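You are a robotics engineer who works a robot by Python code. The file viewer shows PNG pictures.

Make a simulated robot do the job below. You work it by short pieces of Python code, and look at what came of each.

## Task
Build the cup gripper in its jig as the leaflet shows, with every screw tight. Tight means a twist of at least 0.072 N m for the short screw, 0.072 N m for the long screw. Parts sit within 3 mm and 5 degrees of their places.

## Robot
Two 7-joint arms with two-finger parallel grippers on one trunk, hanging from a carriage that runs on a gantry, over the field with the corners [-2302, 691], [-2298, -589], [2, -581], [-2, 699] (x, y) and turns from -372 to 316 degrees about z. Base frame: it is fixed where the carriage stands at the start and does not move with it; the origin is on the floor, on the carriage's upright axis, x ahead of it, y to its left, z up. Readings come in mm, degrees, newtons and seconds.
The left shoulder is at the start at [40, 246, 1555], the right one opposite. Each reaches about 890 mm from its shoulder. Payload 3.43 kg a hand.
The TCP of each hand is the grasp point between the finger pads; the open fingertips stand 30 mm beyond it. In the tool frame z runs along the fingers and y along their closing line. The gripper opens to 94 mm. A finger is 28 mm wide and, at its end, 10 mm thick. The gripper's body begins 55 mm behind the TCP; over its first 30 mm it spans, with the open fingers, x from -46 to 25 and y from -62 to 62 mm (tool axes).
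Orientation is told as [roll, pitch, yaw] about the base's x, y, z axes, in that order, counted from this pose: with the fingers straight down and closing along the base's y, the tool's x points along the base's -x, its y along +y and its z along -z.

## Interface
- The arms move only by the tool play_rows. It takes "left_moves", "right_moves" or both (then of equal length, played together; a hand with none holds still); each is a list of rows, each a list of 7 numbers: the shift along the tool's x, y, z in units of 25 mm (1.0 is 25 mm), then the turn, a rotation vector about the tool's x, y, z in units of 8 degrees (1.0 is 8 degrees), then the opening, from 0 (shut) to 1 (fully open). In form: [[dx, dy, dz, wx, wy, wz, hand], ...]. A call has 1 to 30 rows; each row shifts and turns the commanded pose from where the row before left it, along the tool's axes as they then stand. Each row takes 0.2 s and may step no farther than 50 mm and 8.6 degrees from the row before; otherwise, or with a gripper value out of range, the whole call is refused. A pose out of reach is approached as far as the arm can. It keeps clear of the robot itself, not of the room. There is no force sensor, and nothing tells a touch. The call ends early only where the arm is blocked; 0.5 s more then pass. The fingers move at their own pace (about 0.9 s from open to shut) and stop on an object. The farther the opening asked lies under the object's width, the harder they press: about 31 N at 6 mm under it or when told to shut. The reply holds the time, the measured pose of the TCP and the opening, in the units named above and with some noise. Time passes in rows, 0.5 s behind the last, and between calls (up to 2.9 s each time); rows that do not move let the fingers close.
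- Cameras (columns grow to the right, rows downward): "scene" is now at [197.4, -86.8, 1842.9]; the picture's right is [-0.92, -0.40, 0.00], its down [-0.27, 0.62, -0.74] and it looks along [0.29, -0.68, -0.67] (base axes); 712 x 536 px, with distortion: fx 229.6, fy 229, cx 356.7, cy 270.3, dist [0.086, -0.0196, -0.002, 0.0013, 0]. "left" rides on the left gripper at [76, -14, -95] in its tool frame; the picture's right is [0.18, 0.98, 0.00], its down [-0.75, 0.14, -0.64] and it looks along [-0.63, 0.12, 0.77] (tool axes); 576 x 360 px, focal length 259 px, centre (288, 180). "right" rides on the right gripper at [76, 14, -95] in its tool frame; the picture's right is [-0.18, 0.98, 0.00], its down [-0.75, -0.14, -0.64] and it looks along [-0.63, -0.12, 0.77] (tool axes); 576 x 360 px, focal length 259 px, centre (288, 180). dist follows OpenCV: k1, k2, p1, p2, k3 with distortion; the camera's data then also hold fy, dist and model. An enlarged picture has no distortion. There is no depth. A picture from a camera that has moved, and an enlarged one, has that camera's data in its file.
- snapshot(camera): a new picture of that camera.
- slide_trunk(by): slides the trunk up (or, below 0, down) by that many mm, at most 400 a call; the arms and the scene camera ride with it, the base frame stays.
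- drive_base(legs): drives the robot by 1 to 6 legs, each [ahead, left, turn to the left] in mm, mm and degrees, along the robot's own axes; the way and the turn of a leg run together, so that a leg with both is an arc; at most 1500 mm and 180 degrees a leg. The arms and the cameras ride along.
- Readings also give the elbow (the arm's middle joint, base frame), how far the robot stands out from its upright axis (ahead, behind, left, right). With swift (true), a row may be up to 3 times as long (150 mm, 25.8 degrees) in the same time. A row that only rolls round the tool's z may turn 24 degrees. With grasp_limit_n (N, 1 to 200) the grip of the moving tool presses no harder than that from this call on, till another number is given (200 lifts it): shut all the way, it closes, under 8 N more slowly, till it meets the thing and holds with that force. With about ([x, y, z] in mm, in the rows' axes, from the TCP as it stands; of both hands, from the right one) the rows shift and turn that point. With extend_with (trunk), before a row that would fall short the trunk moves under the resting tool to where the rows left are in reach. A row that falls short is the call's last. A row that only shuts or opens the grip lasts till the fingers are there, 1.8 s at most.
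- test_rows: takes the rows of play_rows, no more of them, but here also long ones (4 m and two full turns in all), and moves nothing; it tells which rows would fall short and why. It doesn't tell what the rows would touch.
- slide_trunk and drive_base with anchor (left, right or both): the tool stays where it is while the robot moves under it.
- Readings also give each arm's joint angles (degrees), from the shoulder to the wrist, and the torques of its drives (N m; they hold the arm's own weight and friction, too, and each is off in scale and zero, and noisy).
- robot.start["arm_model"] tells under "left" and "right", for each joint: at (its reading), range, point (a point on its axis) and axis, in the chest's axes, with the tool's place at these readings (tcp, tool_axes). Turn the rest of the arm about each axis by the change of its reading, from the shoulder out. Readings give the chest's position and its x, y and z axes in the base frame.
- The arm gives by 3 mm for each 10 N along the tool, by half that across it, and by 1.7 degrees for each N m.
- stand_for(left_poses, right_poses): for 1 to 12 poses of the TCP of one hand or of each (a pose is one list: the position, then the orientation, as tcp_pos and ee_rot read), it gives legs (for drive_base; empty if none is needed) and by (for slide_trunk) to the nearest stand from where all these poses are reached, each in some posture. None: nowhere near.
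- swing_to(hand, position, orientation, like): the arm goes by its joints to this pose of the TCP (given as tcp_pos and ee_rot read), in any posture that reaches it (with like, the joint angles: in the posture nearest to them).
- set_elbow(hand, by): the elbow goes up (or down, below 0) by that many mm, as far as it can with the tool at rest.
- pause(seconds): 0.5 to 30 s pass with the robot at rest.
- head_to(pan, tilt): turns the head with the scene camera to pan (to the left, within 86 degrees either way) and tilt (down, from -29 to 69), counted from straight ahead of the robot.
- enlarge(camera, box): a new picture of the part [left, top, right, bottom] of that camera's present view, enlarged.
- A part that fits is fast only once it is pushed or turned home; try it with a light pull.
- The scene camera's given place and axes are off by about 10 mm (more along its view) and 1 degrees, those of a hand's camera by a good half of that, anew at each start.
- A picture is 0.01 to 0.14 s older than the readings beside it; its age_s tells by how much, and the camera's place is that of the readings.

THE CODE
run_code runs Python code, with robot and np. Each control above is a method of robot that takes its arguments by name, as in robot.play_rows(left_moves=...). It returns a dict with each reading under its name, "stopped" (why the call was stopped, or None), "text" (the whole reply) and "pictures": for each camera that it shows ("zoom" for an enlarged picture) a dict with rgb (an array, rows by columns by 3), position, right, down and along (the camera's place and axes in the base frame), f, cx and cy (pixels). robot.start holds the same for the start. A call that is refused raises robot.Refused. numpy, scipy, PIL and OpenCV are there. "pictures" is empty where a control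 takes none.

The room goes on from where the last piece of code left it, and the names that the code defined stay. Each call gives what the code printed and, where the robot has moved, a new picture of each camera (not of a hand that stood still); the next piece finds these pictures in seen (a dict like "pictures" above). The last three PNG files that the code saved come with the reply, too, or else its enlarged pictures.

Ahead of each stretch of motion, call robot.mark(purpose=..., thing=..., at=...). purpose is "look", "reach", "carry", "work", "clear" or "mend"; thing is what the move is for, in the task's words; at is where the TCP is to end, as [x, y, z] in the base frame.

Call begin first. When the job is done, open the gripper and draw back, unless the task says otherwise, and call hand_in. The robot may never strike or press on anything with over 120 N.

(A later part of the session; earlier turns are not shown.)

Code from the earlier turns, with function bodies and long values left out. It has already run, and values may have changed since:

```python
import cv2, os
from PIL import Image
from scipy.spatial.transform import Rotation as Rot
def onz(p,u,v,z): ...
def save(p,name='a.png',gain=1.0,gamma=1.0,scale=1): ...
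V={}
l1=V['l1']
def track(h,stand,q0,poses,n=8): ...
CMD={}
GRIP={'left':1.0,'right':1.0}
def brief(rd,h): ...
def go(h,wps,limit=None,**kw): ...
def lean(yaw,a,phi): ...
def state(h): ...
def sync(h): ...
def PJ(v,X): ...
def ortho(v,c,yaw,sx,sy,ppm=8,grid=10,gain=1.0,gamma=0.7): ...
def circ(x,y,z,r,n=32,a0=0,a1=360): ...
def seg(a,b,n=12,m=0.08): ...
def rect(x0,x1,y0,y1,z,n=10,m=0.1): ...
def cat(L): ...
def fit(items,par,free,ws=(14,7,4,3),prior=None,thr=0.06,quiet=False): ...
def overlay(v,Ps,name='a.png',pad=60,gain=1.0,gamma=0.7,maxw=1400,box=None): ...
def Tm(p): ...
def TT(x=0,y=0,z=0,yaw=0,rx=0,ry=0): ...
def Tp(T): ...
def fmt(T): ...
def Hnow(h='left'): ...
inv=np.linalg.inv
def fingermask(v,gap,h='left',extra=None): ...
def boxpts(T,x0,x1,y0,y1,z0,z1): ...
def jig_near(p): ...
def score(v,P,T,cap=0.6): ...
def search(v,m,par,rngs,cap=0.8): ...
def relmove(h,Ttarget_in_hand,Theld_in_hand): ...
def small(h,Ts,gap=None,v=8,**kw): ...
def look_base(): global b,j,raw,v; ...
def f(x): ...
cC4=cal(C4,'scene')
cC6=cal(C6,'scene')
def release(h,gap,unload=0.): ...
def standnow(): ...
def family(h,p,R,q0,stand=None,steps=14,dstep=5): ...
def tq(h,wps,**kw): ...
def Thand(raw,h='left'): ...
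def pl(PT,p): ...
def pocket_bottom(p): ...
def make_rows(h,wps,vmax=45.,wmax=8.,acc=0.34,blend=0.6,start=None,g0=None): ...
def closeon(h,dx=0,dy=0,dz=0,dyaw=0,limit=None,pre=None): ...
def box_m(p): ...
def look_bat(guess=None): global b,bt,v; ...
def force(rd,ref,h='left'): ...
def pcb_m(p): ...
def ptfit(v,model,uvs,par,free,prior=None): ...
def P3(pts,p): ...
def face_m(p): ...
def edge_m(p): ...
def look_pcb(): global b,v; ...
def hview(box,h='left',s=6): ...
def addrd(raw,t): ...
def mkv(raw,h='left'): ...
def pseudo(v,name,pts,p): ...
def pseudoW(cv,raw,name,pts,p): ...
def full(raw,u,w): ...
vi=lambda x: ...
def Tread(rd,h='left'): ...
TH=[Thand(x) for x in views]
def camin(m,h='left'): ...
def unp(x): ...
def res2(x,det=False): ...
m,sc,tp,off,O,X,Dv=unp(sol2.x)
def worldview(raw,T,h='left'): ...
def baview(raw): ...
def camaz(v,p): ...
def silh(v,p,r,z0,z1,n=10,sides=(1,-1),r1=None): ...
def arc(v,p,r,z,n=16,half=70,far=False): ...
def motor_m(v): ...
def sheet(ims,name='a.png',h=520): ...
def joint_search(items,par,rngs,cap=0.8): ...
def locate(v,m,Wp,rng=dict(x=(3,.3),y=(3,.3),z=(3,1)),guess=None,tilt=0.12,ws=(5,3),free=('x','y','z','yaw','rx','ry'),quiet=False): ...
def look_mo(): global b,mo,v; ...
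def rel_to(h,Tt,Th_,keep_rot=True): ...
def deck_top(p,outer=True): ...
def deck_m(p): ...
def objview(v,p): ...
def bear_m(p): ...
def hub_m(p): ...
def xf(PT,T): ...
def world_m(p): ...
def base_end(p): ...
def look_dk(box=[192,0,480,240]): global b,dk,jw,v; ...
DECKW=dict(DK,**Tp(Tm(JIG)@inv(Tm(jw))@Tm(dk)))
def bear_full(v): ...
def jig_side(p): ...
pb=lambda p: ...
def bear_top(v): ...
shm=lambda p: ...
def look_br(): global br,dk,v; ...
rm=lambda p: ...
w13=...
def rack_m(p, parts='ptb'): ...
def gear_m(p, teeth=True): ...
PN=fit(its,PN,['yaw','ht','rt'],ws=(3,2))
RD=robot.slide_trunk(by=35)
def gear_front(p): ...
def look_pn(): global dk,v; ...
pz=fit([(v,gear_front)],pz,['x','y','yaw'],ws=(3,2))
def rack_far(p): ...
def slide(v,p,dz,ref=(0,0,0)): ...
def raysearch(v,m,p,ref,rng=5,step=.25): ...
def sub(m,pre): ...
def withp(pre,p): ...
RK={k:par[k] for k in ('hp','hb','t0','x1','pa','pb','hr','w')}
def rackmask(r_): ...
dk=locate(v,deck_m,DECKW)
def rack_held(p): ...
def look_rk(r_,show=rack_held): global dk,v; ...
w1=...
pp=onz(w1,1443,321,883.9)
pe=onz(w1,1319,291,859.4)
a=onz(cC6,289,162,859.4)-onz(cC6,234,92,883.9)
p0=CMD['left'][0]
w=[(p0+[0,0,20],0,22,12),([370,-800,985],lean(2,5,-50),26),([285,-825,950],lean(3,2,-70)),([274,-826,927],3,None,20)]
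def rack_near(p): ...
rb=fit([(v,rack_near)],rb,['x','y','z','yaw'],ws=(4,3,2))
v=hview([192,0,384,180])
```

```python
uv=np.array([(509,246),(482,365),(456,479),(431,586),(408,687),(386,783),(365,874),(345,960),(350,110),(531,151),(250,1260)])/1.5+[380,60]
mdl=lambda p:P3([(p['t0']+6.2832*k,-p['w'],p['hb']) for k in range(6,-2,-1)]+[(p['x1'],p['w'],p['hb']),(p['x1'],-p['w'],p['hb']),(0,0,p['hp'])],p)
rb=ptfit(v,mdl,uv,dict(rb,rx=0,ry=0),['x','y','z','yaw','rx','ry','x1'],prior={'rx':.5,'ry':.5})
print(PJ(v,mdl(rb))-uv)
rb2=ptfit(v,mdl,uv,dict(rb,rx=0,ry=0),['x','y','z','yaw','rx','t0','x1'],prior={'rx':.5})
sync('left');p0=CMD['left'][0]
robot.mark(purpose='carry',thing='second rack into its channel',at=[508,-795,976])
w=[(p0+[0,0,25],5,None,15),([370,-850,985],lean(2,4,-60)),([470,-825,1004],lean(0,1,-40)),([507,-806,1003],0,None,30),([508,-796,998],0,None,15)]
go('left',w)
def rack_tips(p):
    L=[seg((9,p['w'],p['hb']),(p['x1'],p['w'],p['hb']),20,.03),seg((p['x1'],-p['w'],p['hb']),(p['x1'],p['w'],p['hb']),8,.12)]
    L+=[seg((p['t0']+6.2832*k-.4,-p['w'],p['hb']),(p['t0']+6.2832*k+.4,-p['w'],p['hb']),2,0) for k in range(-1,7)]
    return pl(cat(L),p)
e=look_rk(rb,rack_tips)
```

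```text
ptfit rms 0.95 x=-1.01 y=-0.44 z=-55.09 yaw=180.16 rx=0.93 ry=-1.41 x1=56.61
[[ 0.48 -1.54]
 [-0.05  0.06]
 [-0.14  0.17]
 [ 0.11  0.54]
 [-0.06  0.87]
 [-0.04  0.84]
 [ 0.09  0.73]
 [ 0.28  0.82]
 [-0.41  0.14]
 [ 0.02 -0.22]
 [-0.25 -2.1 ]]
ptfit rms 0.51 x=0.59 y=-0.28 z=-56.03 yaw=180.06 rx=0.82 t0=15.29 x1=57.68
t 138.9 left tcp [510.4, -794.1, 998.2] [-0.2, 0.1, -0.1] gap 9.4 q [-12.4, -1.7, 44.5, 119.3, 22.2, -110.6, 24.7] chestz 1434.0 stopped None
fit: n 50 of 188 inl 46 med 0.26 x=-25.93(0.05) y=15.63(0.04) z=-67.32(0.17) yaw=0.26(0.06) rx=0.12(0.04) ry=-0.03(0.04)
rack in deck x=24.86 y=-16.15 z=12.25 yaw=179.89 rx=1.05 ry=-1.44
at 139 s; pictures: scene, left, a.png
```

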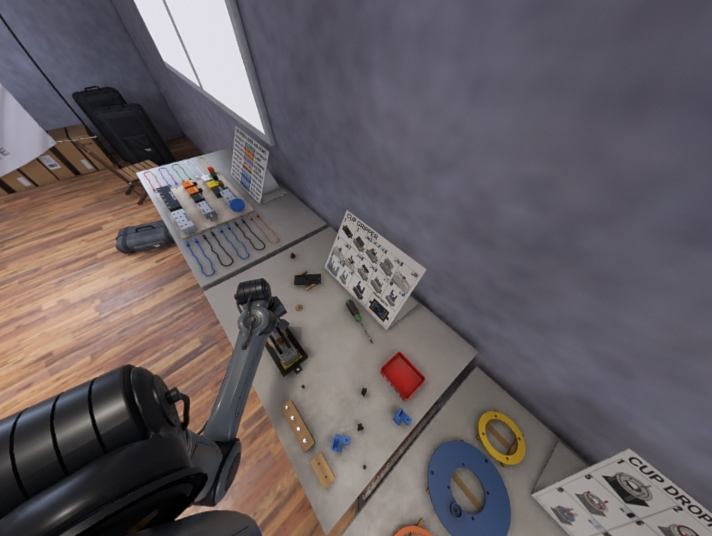

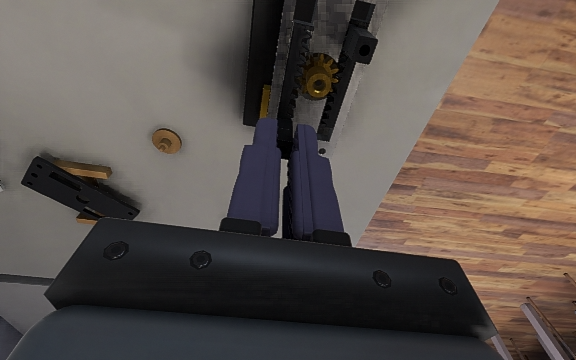

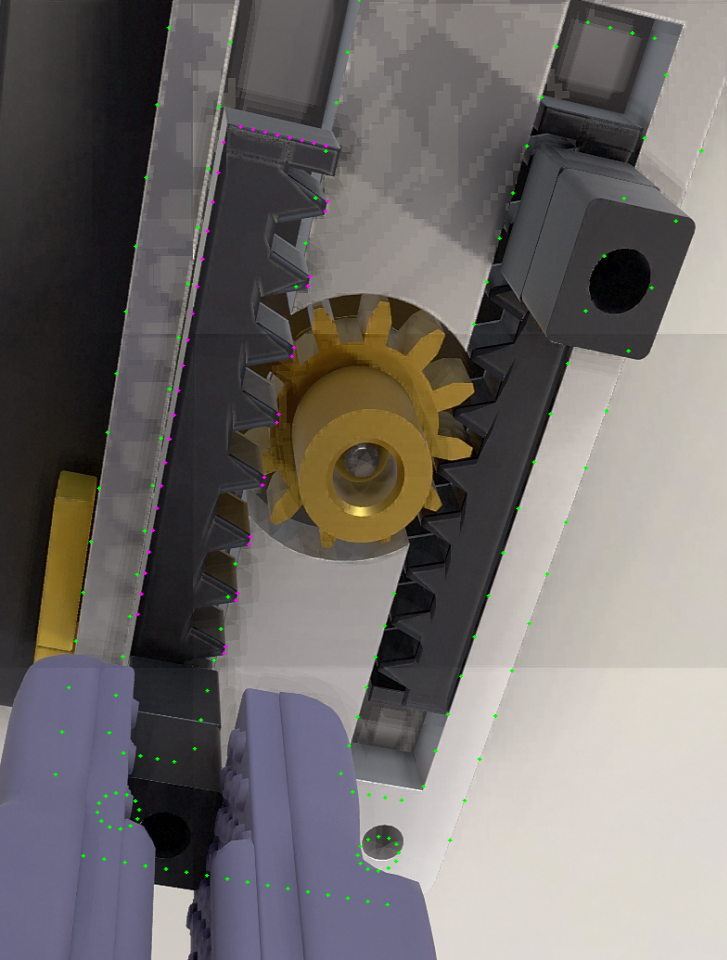

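```python
rb=rb2
def deck_mid(p):
    L=[circ(52,18,0,2.83,16),circ(0,0,0,14.68,12,-35,35),circ(0,0,0,14.68,12,150,215),seg((43.15,9.76,0),(43.15,20.97,0),8,.1),seg((-43.15,9.76,0),(-43.15,20.97,0),8,.1),seg((13,9.76,0),(43,9.76,0),10),seg((-43,9.76,0),(-30,9.76,0),6),seg((-15,20.97,0),(43,20.97,0),14),seg((-15,26.96,0),(56,26.96,0),14),seg((-50,-26.96,0),(20,-26.96,0),14),seg((-43,-20.97,0),(-33,-20.97,0),4)]
    return pl(cat(L),p)
def look_rb():
    global v,dk,pz
    v['mask']=fingermask(v,9.5,extra=rackmask(rb))
    dk=locate(v,deck_mid,DECKW,rng=dict(x=(4.5,.25),y=(2,.25),z=(2,1)))
    g=dict(PN,**Tp(Tm(dk)@TT(0.16,0.29,12.8,2)));g=joint_search([(v,gear_m)],g,dict(yaw=(5,1),x=(.6,.2),y=(.6,.2)))
    pz=fit([(v,gear_m)],g,['x','y','yaw'],ws=(3,2));pd=Tp(inv(Tm(dk))@Tm(pz));print('pinion',fmt(pd))
    e=Tp(inv(Tm(dk))@Tm(rb));gap=(inv(Tm(dk))@Tm(rb)@[rb['t0']+1.5*6.2832,0,0,1])[:3];far=(inv(Tm(dk))@Tm(rb)@[57,0,0,1])[:3]
    tooth=pd['x']+12.3*np.sin(np.radians(pd['yaw']))
    print('rack in deck',fmt(e),'| gap x %.2f, pinion tooth x %.2f, far end y %.2f'%(gap[0],tooth,far[1]))
    overlay(v,[deck_mid(dk),rack_tips(rb),gear_m(pz)],'a.png',maxw=1200,gain=1.4);return e,tooth-gap[0]
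e,dx=look_rb()
```

```text
fit: n 72 of 118 inl 65 med 0.24 x=-27.40(0.04) y=15.86(0.04) z=-68.20(0.14) yaw=0.32(0.05) rx=0.12(0.04) ry=-0.03(0.04)
fit: n 78 of 148 inl 76 med 0.40 x=-27.28(0.03) y=16.13(0.02) yaw=1.30(0.12)
pinion x=0.12 y=0.30 z=12.80 yaw=0.98 rx=-0.00 ry=-0.00
rack in deck x=27.90 y=-16.27 z=12.20 yaw=179.74 rx=0.95 ry=-0.03 | gap x 3.19, pinion tooth x 0.33, far end y -16.01
at 139 s; pictures: a.png
```

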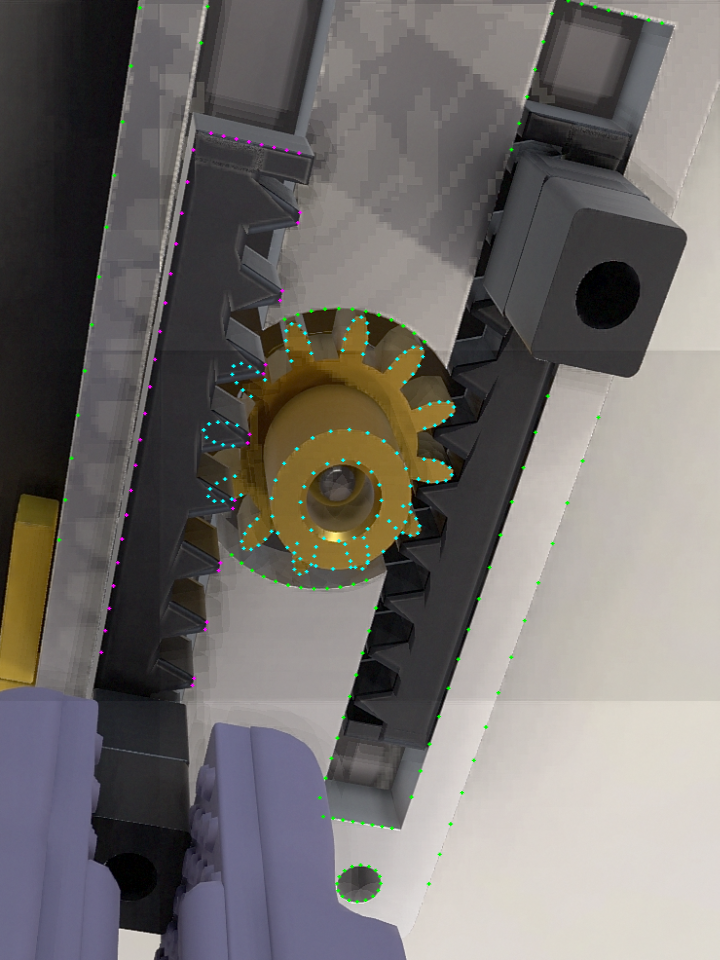

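```python
small('left',Hnow()@TT(-2.4,0.65,-8.7,0.2,0.4,0),v=4)
v=hview([192,0,384,240]);e,dx=look_rb()
```

```text
t 139.9 left tcp [506.6, -794.8, 988.5] [-0.2, 0.1, 0.0] gap 9.4 q [-12.6, -2.6, 44.2, 118.5, 22.3, -108.9, 24.6] chestz 1434.0 stopped None
fit: n 73 of 118 inl 67 med 0.21 x=-24.37(0.04) y=15.58(0.04) z=-58.50(0.13) yaw=0.28(0.05) rx=0.19(0.04) ry=0.01(0.04)
fit: n 79 of 148 inl 71 med 0.47 x=-24.20(0.03) y=15.86(0.03) yaw=1.33(0.13)
pinion x=0.17 y=0.33 z=12.80 yaw=1.05 rx=0.00 ry=-0.00
rack in deck x=24.88 y=-15.98 z=2.53 yaw=179.78 rx=1.02 ry=0.01 | gap x 0.17, pinion tooth x 0.40, far end y -15.76
at 140 s; pictures: scene, left, a.png
```

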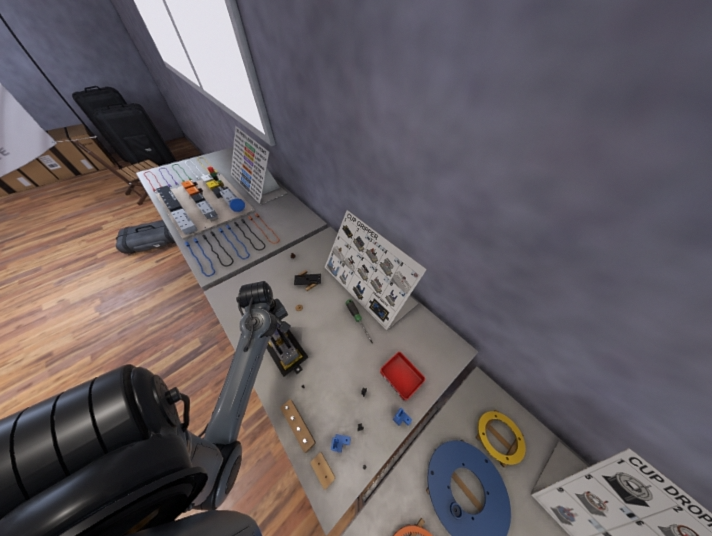

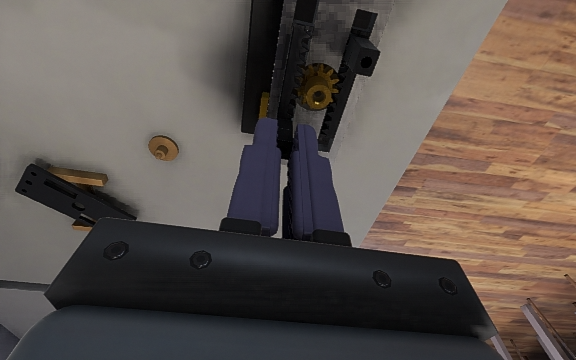

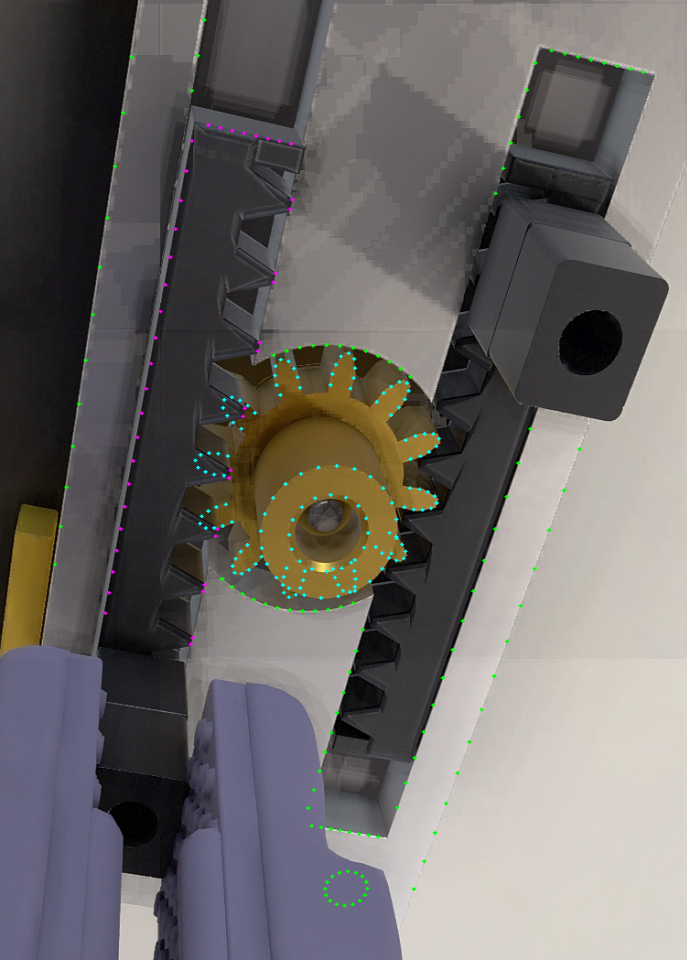

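```python
ref=RD
H=Hnow()@TT(0.1,0.4,0)
small('left',[H,H@TT(z=-5.5)],v=2);F=force(RD,ref);print('F',F)
v=hview([192,0,384,240]);e,dx=look_rb()
if F[2]<3.5 and e['z']<-2:
    small('left',Hnow()@TT(0,0,-9.3-e['z']),v=3);print('F',force(RD,ref));v=hview([192,0,384,240]);e,dx=look_rb()
```

```text
t 141.1 left tcp [506.9, -796.3, 987.6] [0.2, 0.3, 0.1] gap 9.4 q [-12.6, -2.3, 43.9, 118.2, 22.3, -109.1, 25.2] chestz 1434.2 stopped None
F [-3.71  1.91 13.85]
fit: n 82 of 118 inl 82 med 0.20 x=-24.14(0.03) y=16.39(0.03) z=-58.18(0.10) yaw=0.03(0.04) rx=-0.14(0.04) ry=-0.20(0.04)
fit: n 75 of 148 inl 72 med 0.50 x=-24.02(0.03) y=16.73(0.03) yaw=1.09(0.12)
pinion x=0.17 y=0.31 z=12.80 yaw=1.07 rx=-0.00 ry=0.00
rack in deck x=24.73 y=-16.68 z=2.02 yaw=-179.96 rx=0.68 ry=-0.20 | gap x 0.02, pinion tooth x 0.40, far end y -16.72
at 141 s; pictures: scene, a.png
```

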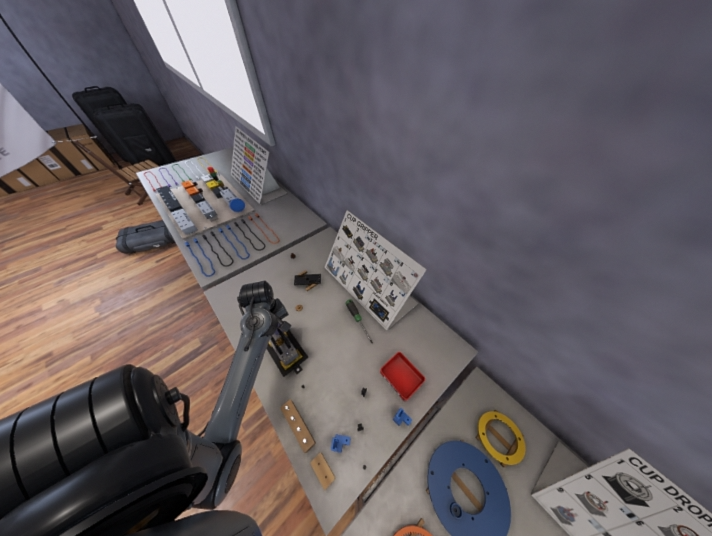

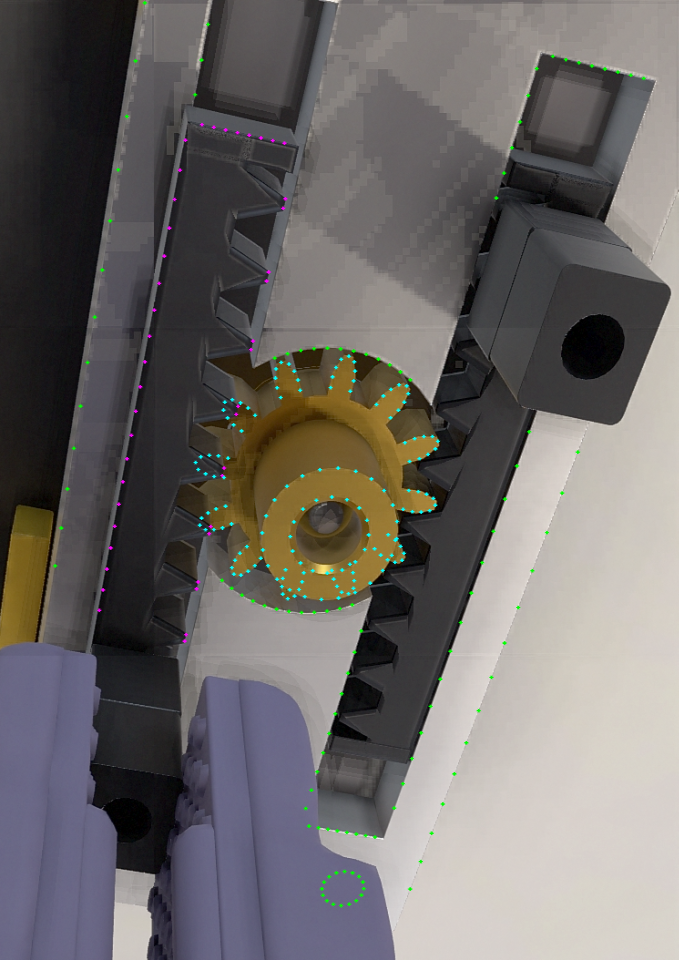

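```python
robot.mark(purpose='mend',thing='second rack into its channel',at=[508,-795,978])
H=Hnow()@TT(0,0,3.8)
small('left',[H,H@TT(0.2,1.4,0),H@TT(0.2,1.4,-2)],v=1.5);F=force(RD,ref);print('F',F)
v=hview([192,0,384,240]);e,dx=look_rb()
```

```text
t 142.3 left tcp [505.9, -794.0, 985.2] [0.3, 0.1, 0.2] gap 9.4 q [-12.9, -2.6, 43.8, 118.1, 22.4, -108.6, 25.2] chestz 1434.0 stopped None
F [-0.03 -1.5  -1.01]
fit: n 77 of 118 inl 77 med 0.19 x=-23.11(0.03) y=14.69(0.03) z=-55.01(0.10) yaw=-0.05(0.05) rx=-0.25(0.04) ry=-0.16(0.04)
fit: n 71 of 148 inl 66 med 0.45 x=-22.93(0.03) y=15.08(0.03) yaw=1.10(0.16)
pinion x=0.21 y=0.33 z=12.80 yaw=1.15 rx=-0.00 ry=0.00
rack in deck x=23.71 y=-14.95 z=-1.15 yaw=-179.88 rx=0.57 ry=-0.16 | gap x -1.01, pinion tooth x 0.46, far end y -15.06
at 142 s; pictures: scene, left, a.png
```

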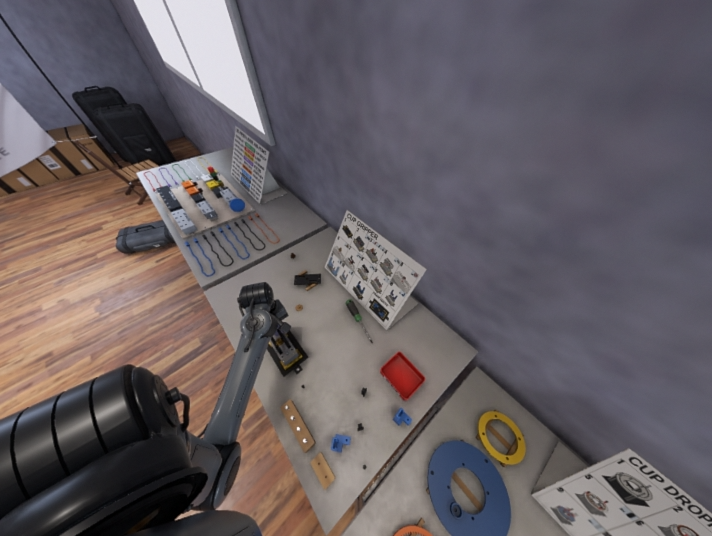

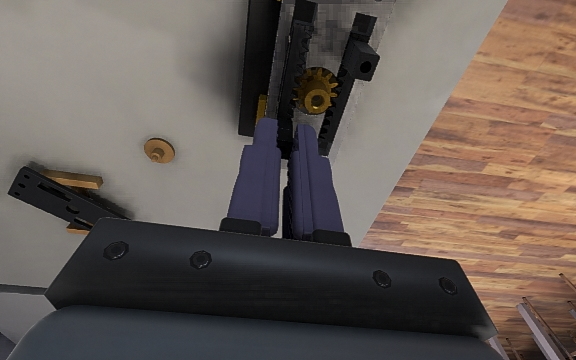

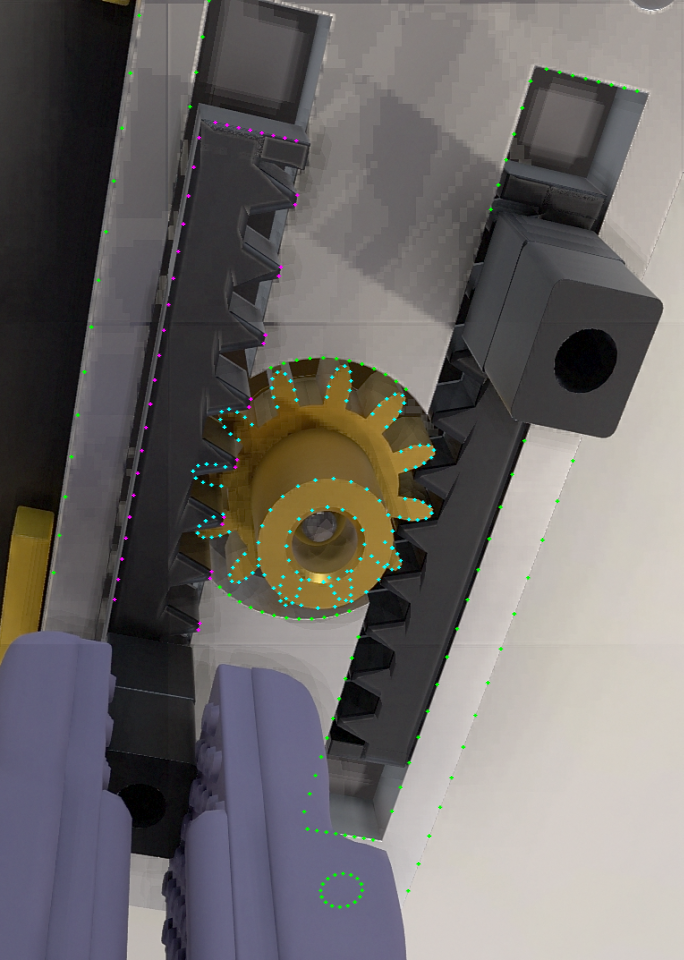

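```python
robot.mark(purpose='carry',thing='second rack into its channel',at=[508,-795,978])
H=Hnow()@TT(0.6,-0.2,-1)
small('left',[H,H@TT(z=-7.2)],v=2.5);F=force(RD,ref);print('F',F)
v=hview([192,0,384,240]);e,dx=look_rb()
```

```text
t 143.5 left tcp [506.0, -793.3, 978.6] [0.2, 0.2, 0.2] gap 9.4 q [-12.8, -3.1, 44.1, 117.2, 22.5, -107.4, 24.6] chestz 1434.1 stopped None
F [-1.47  0.03  4.71]
fit: n 76 of 118 inl 69 med 0.25 x=-23.22(0.03) y=14.75(0.04) z=-48.20(0.11) yaw=0.02(0.05) rx=-0.27(0.04) ry=-0.07(0.04)
fit: n 64 of 148 inl 61 med 0.45 x=-23.46(0.03) y=15.14(0.03) yaw=-0.29(0.12)
pinion x=-0.22 y=0.33 z=12.80 yaw=-0.31 rx=-0.00 ry=0.01
rack in deck x=23.80 y=-15.00 z=-7.92 yaw=-179.95 rx=0.56 ry=-0.07 | gap x -0.92, pinion tooth x -0.29, far end y -15.05
at 144 s; pictures: scene, left, a.png
```

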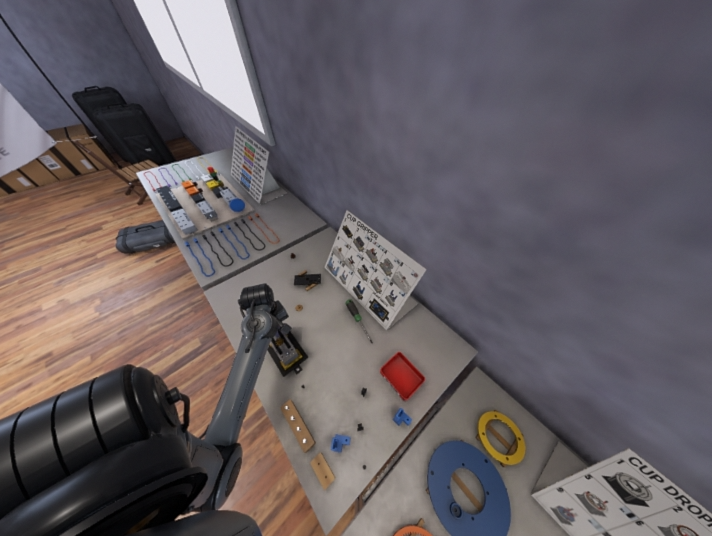

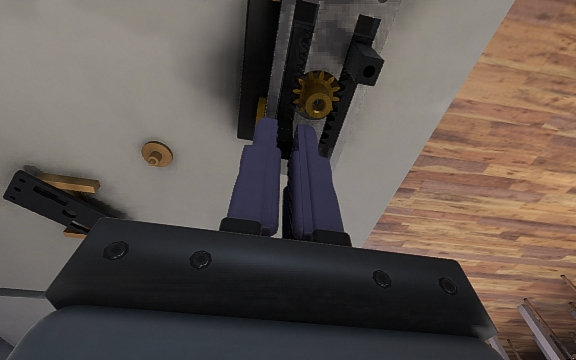

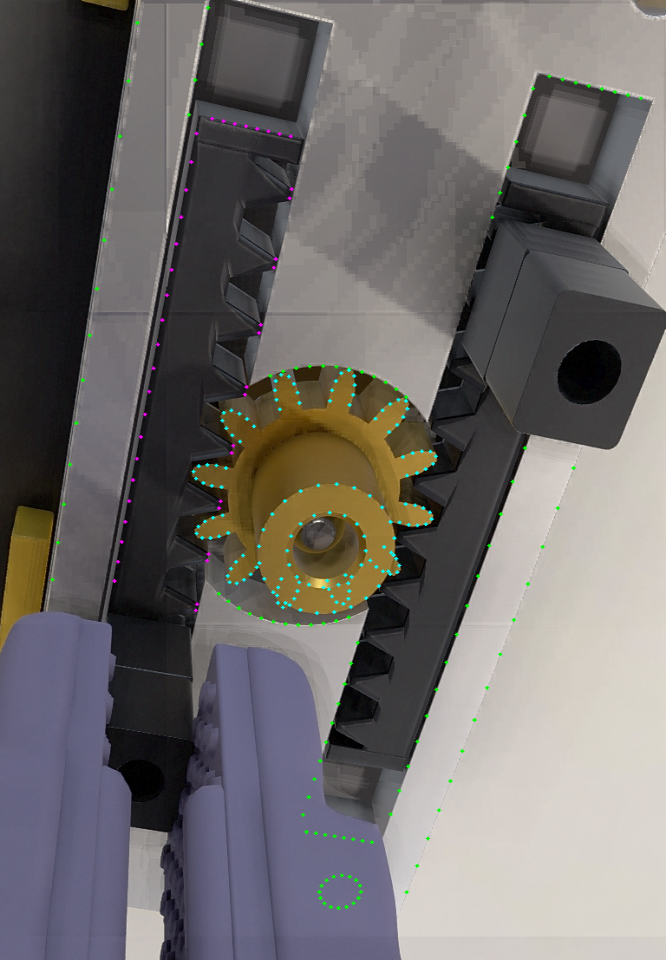

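```python
robot.mark(purpose='clear',thing='second rack',at=[508,-795,1000])
release('left',22,unload=1.6)
v=hview([192,0,384,240]);V['racks']=v['raw'];v['mask']=fingermask(v,22,extra=[boxpts(Tm(rb),-6.4,6.4,-5.4,5.4,0,32.5)])
dk=locate(v,deck_mid,DECKW,rng=dict(x=(3,.25),y=(2,.25),z=(2,1)));vo=objview(v,dk);vo['mask']=None
postm=lambda p:pl(cat([circ(0,0,0,2.7,20),rect(-6.02,6.02,-5.02,5.02,0,8,.17)]),p)
for g in (dict(x=-24.5,y=15,z=24,yaw=0),dict(x=23.3,y=-15,z=24,yaw=0)):
    g=joint_search([(vo,postm)],g,dict(x=(2,.2),y=(1,.2),z=(2,.5)));g=fit([(vo,postm)],g,['x','y','z','yaw'],ws=(3,2))
for z in (865,868): print([onz(cC4,u,w_,z) for u,w_ in [(488,92),(484,127),(629,84),(628,119),(559,106)]])
print(onz(w13,178/.6,80/.6,867),onz(w13,271/.6,26/.6,867))
Image.fromarray(ortho(cC4,[700,-1010,867],0,90,80,ppm=6)).save('a.png')
```

```text
t 144.6 left tcp [507.1, -792.4, 979.1] [0.2, 0.2, 0.2] gap 22.3 q [-12.8, -3.2, 44.2, 117.3, 22.5, -107.4, 24.5] chestz 1434.0 stopped None
fit: n 68 of 118 inl 68 med 0.38 x=-23.36(0.04) y=14.06(0.04) z=-47.93(0.13) yaw=-0.07(0.06) rx=-0.20(0.04) ry=-0.13(0.04)
fit: n 42 of 52 inl 42 med 0.21 x=-24.96(0.08) y=15.88(0.13) z=24.30(0.35) yaw=0.24(0.41)
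fit: n 48 of 52 inl 48 med 0.17 x=24.47(0.29) y=-14.80(0.06) z=23.28(0.45) yaw=0.00(0.49)
[array([ 748.24, -977.67,  865.  ]), array([ 721.19, -958.33,  865.  ]), array([  684.91, -1065.34,   865.  ]), array([  657.53, -1045.94,   865.  ]), array([  701.64, -1012.4 ,   865.  ])]
[array([ 745.85, -976.98,  868.  ]), array([ 718.9 , -957.71,  868.  ]), array([  682.75, -1064.34,   868.  ]), array([  655.46, -1045.02,   868.  ]), array([  699.41, -1011.59,   868.  ])]
[ 744.61 -980.97  867.  ] [ 729.96 -970.62  867.  ]
at 145 s; pictures: scene, left, a.png
```

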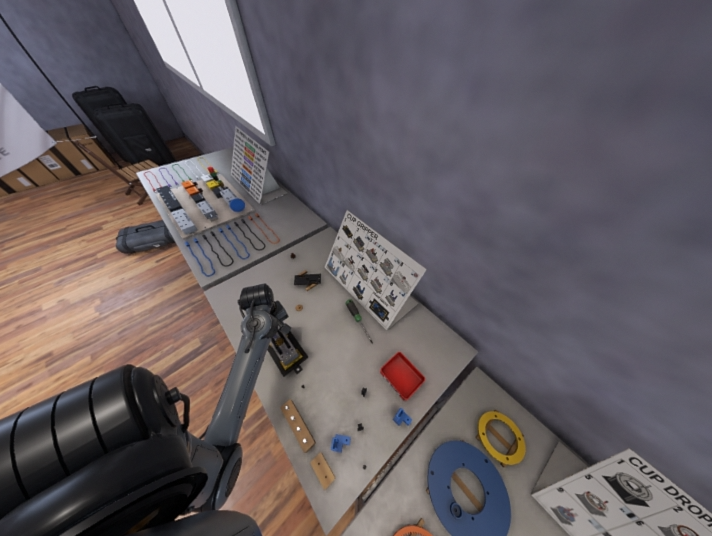

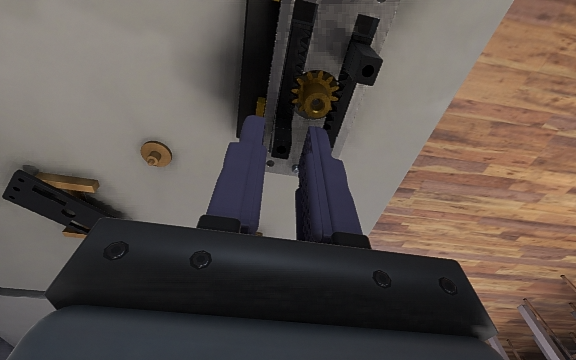

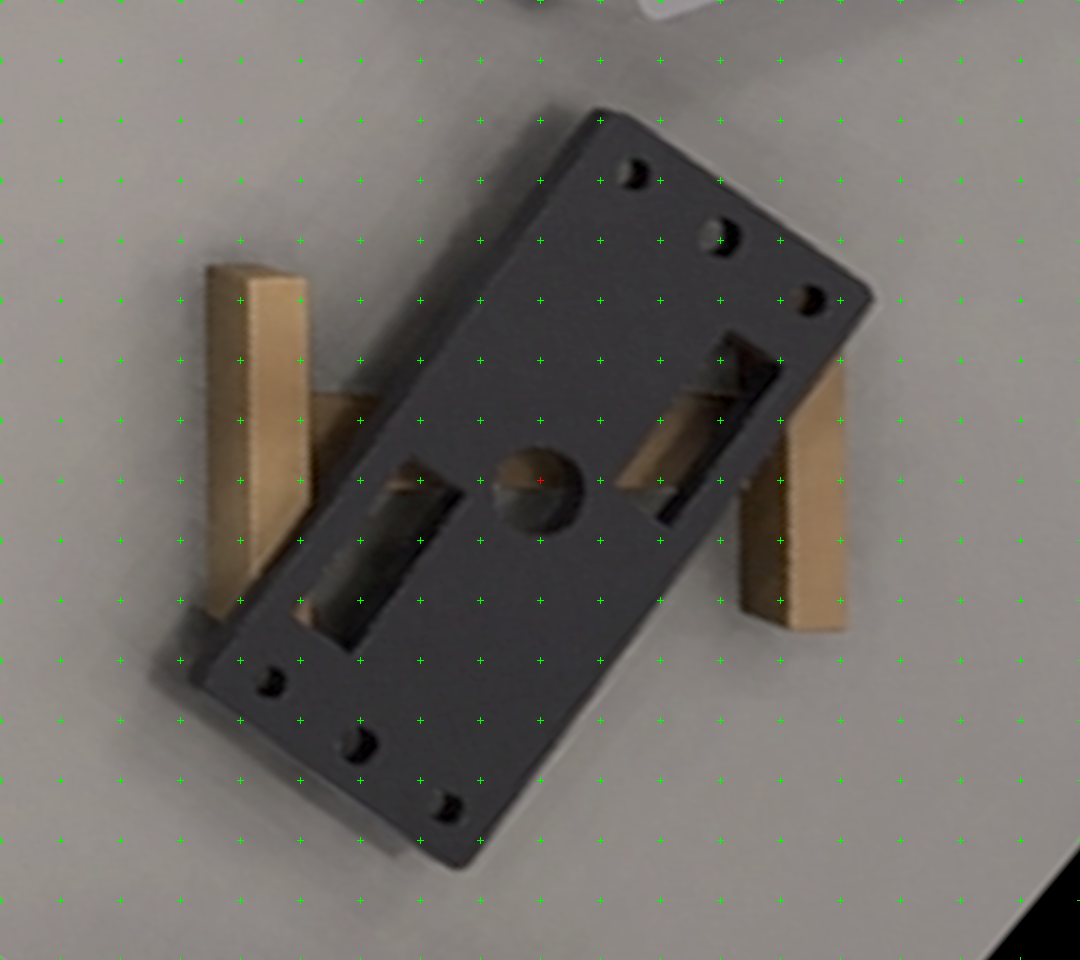

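```python
sync('left');p0=CMD['left'][0]
w=[(p0+[0,0,20],0,22,12),([560,-860,995],15,74),([660,-970,950],45),([699,-1012,922],54.5,None,25)]
tq('left',w);tq('left',w+[([700,-1012,890],54.5)])
for (qq,e,em) in track('left',standnow(),RD['left_joint angles'],[([560,-860,995],[0,0,15]),([699,-1012,922],[0,0,54.5]),([700,-1012,890],[0,0,54.5])]): print(qq.round(0),e)
```

```text
12 every row is in reach
13 every row is in reach
[  -3.    9.   41.  105.   26. -110.   39.] 0.003823518512271076
[ 39.  30.  41.  29.  27. -75.  69.] 0.04359263906898312
[ 44.  37.  36.  10.   7. -65.  89.] 0.1920373031398396
at 145 s; pictures: scene
```

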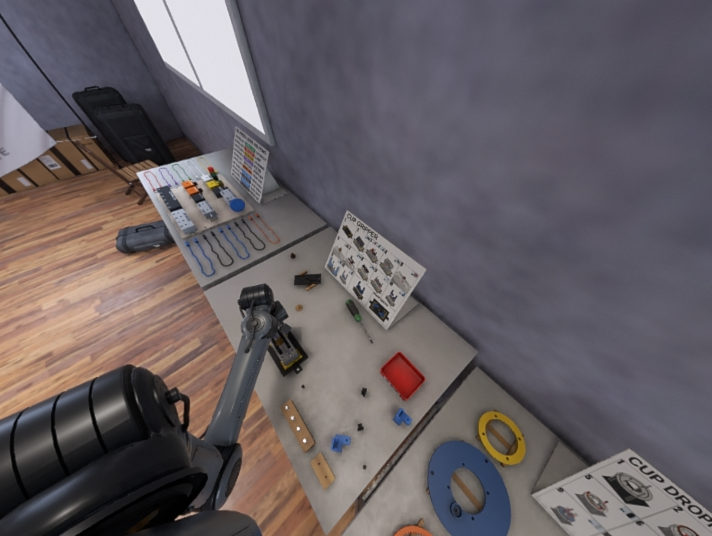

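```python
robot.mark(purpose='reach',thing='cover',at=[700,-1012,893])
go('left',[(p0+[0,0,20],0,22,12),([560,-860,995],15,74),([660,-970,965],45),([698,-1012,945],54.5,None,25)])
RD=robot.slide_trunk(by=-28);brief(RD,'left');sync('left')
v=hview([96,0,480,240]);V['cover']=v['raw'];v['mask']=fingermask(v,74)
def cover_top(p):
    L=[circ(sx*52,sy*18,0,p['hr'],12) for sx in (1,-1) for sy in (1,-1)]+[circ(s*52,0,0,p['pr'],12) for s in (1,-1)]+[circ(0,0,0,p['cr'],24)]
    L+=[rect(p['s0'],p['s1'],-p['c1'],-p['c0'],0,8),rect(-p['s1'],-p['s0'],p['c0'],p['c1'],0,8),rect(-60,60,-26.96,26.96,0,16)]
    return cat(L)
def cover_m(p): return pl(cover_top(p),p)
CV=dict(x=700,y=-1012,z=867,yaw=54.5,rx=0,ry=0,hr=2.83,pr=3.5,cr=7.7,s0=7.3,s1=40,c0=9.8,c1=20.9)
cv=locate(v,cover_m,CV,rng=dict(x=(4,.4),y=(4,.4),z=(3,1)),ws=(10,6,3))
Image.fromarray(ortho(v,[cv['x'],cv['y'],cv['z']],cv['yaw'],70,35,ppm=10,gain=2)).save('a.png')
print(fmt(v['Th']@Tm(cv)))
```

```text
t 147.4 left tcp [696.8, -1014.4, 943.1] [0.0, 0.1, 54.4] gap 73.5 q [36.8, 28.4, 39.1, 36.7, 29.2, -80.5, 68.6] chestz 1434.0 stopped None
t 148.3 left tcp [697.4, -1015.1, 915.3] [-0.1, 0.1, 54.4] gap 73.5 q [37.2, 28.6, 39.3, 35.7, 28.6, -79.7, 68.9] chestz 1409.8 stopped None
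fit: n 201 of 224 inl 169 med 0.47 x=1.87(0.03) y=-0.40(0.02) z=-49.11(0.10) yaw=-0.06(0.03) rx=0.07(0.04) ry=-0.22(0.09)
x=699.78 y=-1013.68 z=866.07 yaw=54.29 rx=-0.01 ry=-0.13
at 148 s; pictures: scene, right, left, a.png
```

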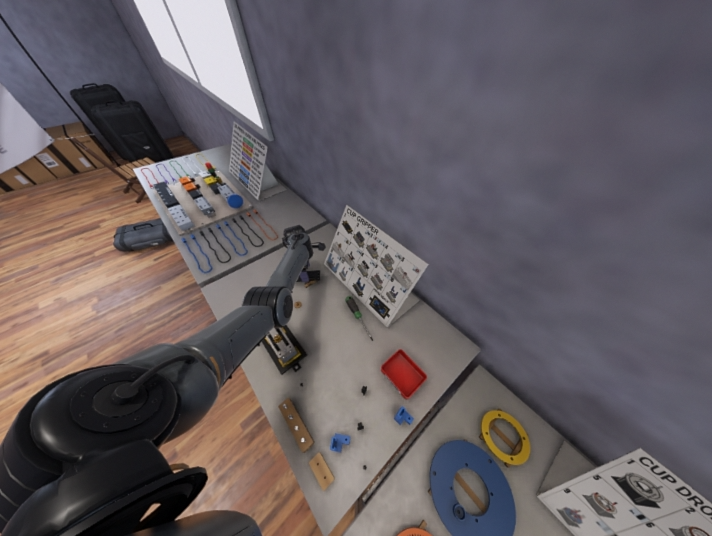

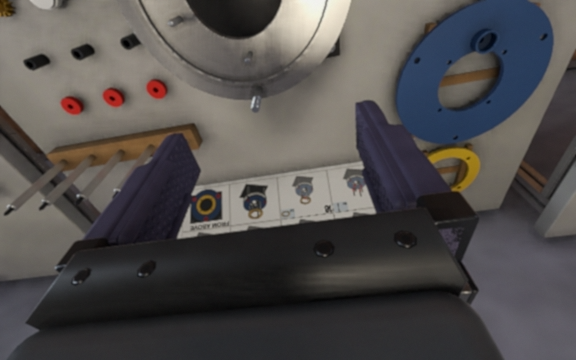

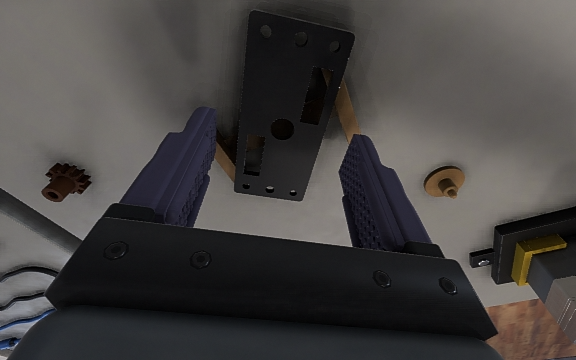

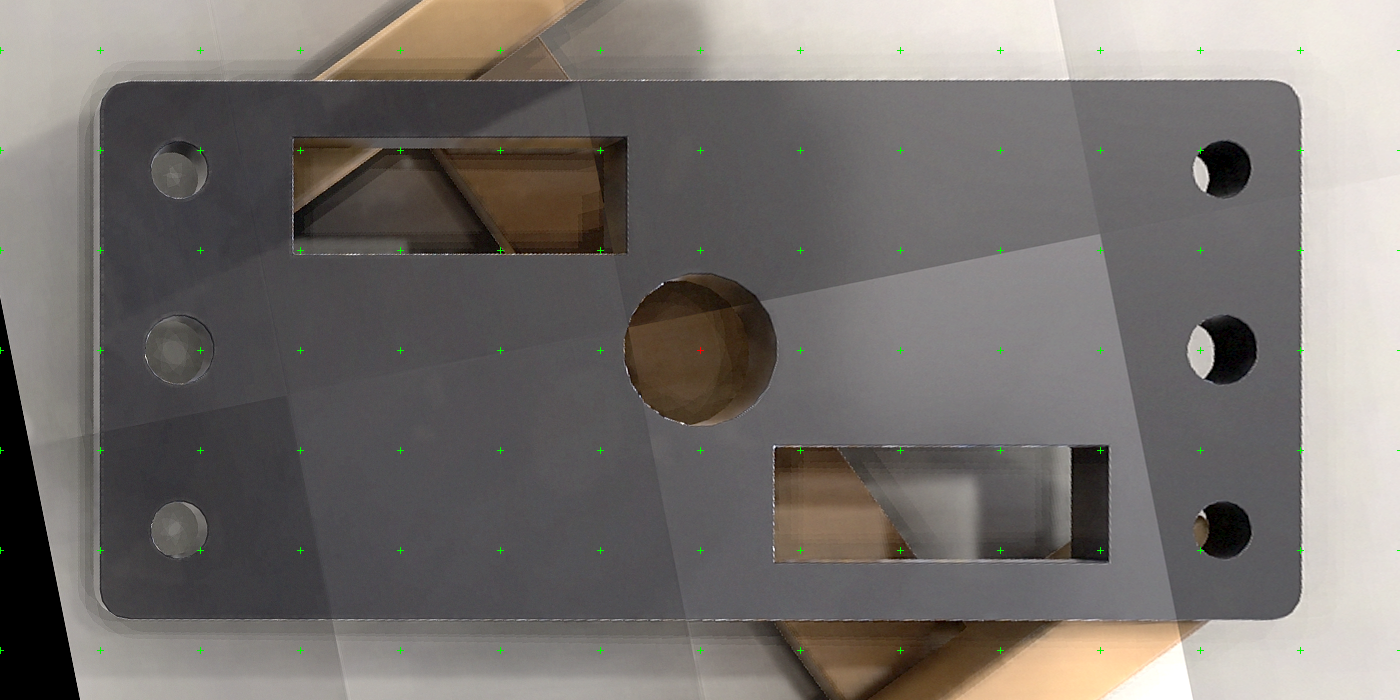

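```python
cv=fit([(v,cover_m)],dict(cv,s1=40.8,c0=9.6,c1=21.3,cr=7.6,pr=3.45),['x','y','z','yaw','rx','ry','s0','s1','c0','c1','cr','pr','hr'],ws=(4,3),prior={'rx':.15,'ry':.15})
CV.update({k:cv[k] for k in ('s0','s1','c0','c1','cr','pr','hr')},**{k:Tp(v['Th']@Tm(cv))[k] for k in ('x','y','z','yaw')})
small('left',Hnow()@TT(cv['x'],cv['y'],0,cv['yaw'],0,-0.1)@TT(z=cv['z']+26.0),gap=66,v=8)
v=hview([192,0,384,240]);v['mask']=fingermask(v,66)
cv=locate(v,cover_m,CV,guess=dict(x=0,y=0,z=-26),rng=dict(x=(2.4,.3),y=(2.4,.3),z=(2,1)))
```

```text
fit: n 198 of 224 inl 188 med 0.38 x=1.85(0.03) y=-0.42(0.02) z=-49.05(0.07) yaw=-0.07(0.03) rx=-0.17(0.17) ry=-0.22(0.05) s0=7.23(0.05) s1=40.59(0.04) c0=9.69(0.04) c1=21.22(0.04) cr=7.57(0.04) pr=3.45(0.04) hr=2.83(0.03)
t 149.6 left tcp [696.7, -1012.5, 892.1] [-0.1, 0.1, 54.4] gap 65.6 q [38.1, 29.3, 40.9, 30.5, 25.8, -75.3, 70.7] chestz 1405.7 stopped None
fit: n 200 of 224 inl 178 med 0.44 x=0.09(0.02) y=-2.67(0.02) z=-26.25(0.06) yaw=-0.10(0.03) rx=-0.17(0.12) ry=-0.22(0.06)
at 150 s; pictures: scene, left, 1102_zoom.png, 1103_zoom.png, 1104_zoom.png
```

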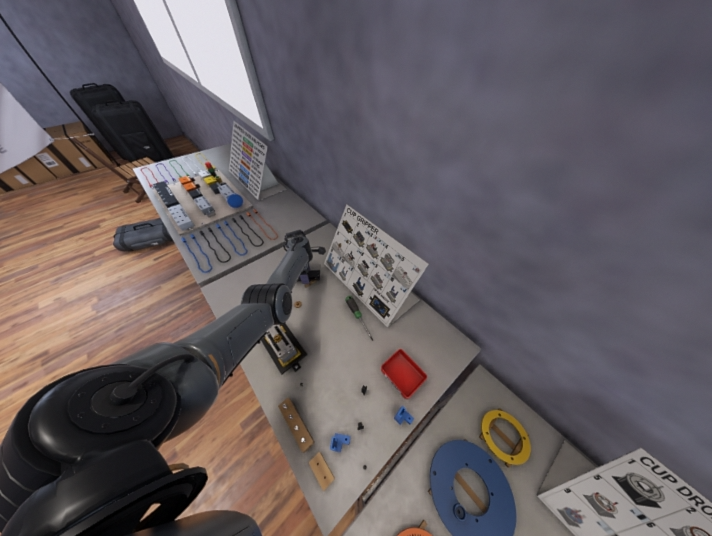

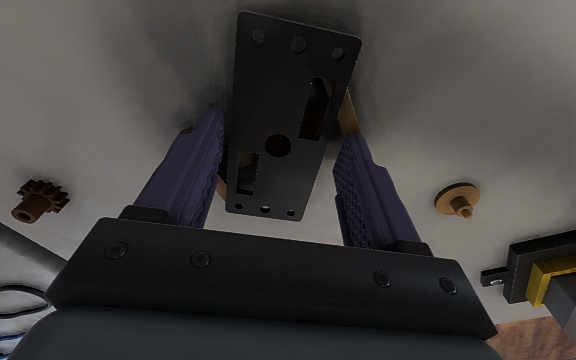

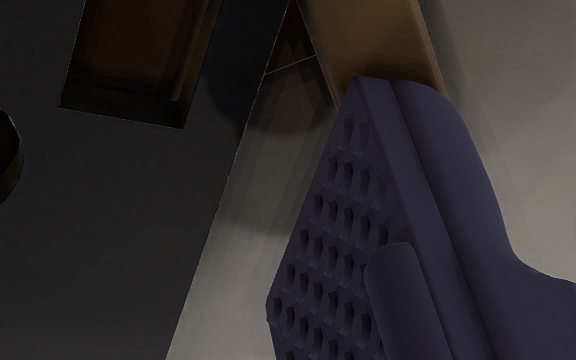

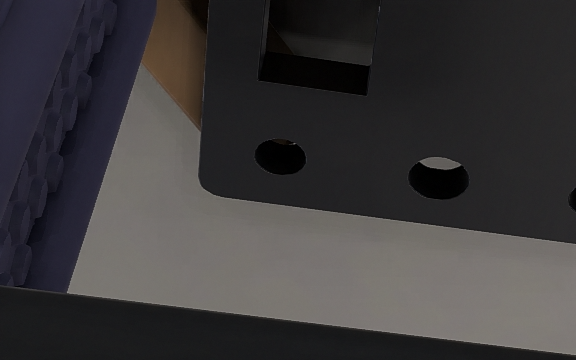

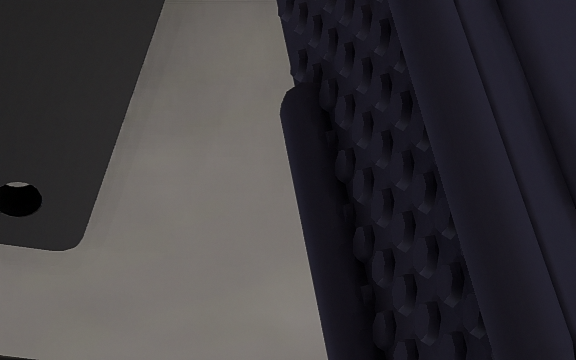

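```python
import inspect
print(CV, cv); print(PN,RK,DECKW)
state('left'); print(GRIP)
p=robot.snapshot(camera='left')['pictures']['left']
Image.fromarray(cv2.resize(p['rgb'],None,fx=2.4,fy=2.4,interpolation=cv2.INTER_CUBIC)).save('a.png')
```

```text
{'x': 699.780717142003, 'y': -1013.701711220822, 'z': 866.1259400530772, 'yaw': 54.276397257684906, 'rx': 0, 'ry': 0, 'hr': 2.825444210956474, 'pr': 3.4506949078865308, 'cr': 7.5659629556459285, 's0': 7.234502975810276, 's1': 40.593584003034174, 'c0': 9.69250016491996, 'c1': 21.215463613442303} {'x': 0.09417050625133805, 'y': -2.6667034999976797, 'z': -26.249078317102125, 'yaw': -0.09653700990234128, 'rx': -0.1674418291330345, 'ry': -0.21994973764515355, 'hr': 2.825444210956474, 'pr': 3.4506949078865308, 'cr': 7.5659629556459285, 's0': 7.234502975810276, 's1': 40.593584003034174, 'c0': 9.69250016491996, 'c1': 21.215463613442303}
{'x': 424.58341819892627, 'y': -677.975418814962, 'z': 873.0444331290104, 'yaw': 13.498641684667156, 'ra': 7.01192372599818, 'rb': 4.0671652684016575, 'ht': 14.675000519829913, 'rt': 13.783413457963675, 'rx': 0, 'ry': 0} {'hp': 32.10333625103386, 'hb': 7.6, 't0': 14.350141620573288, 'x1': 56.9339112913802, 'pa': 6.021047009760323, 'pb': 5.023959627172917, 'hr': 2.6980647299507807, 'w': 4.981128740490862} {'x': 483.6947961866607, 'y': -779.3259280749717, 'z': 931.1649453727197, 'yaw': 0.01245636232878083, 'rx': 0, 'ry': 0, 'hr': 2.810615189283419, 'cl': 43.153237638587925, 'c0': 9.762311505842401, 'c1': 20.970918909075067, 'L': 60, 'W': 26.96}
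   cam-tcp [  696.56 -1012.02   892.44] [-0.07  0.11 54.48] | cmd [  699.8  -1013.62   892.13] [-0.08 -0.02 54.28]
{'left': 0.7021276595744681, 'right': 1.0}
at 150 s; pictures: a.png
```

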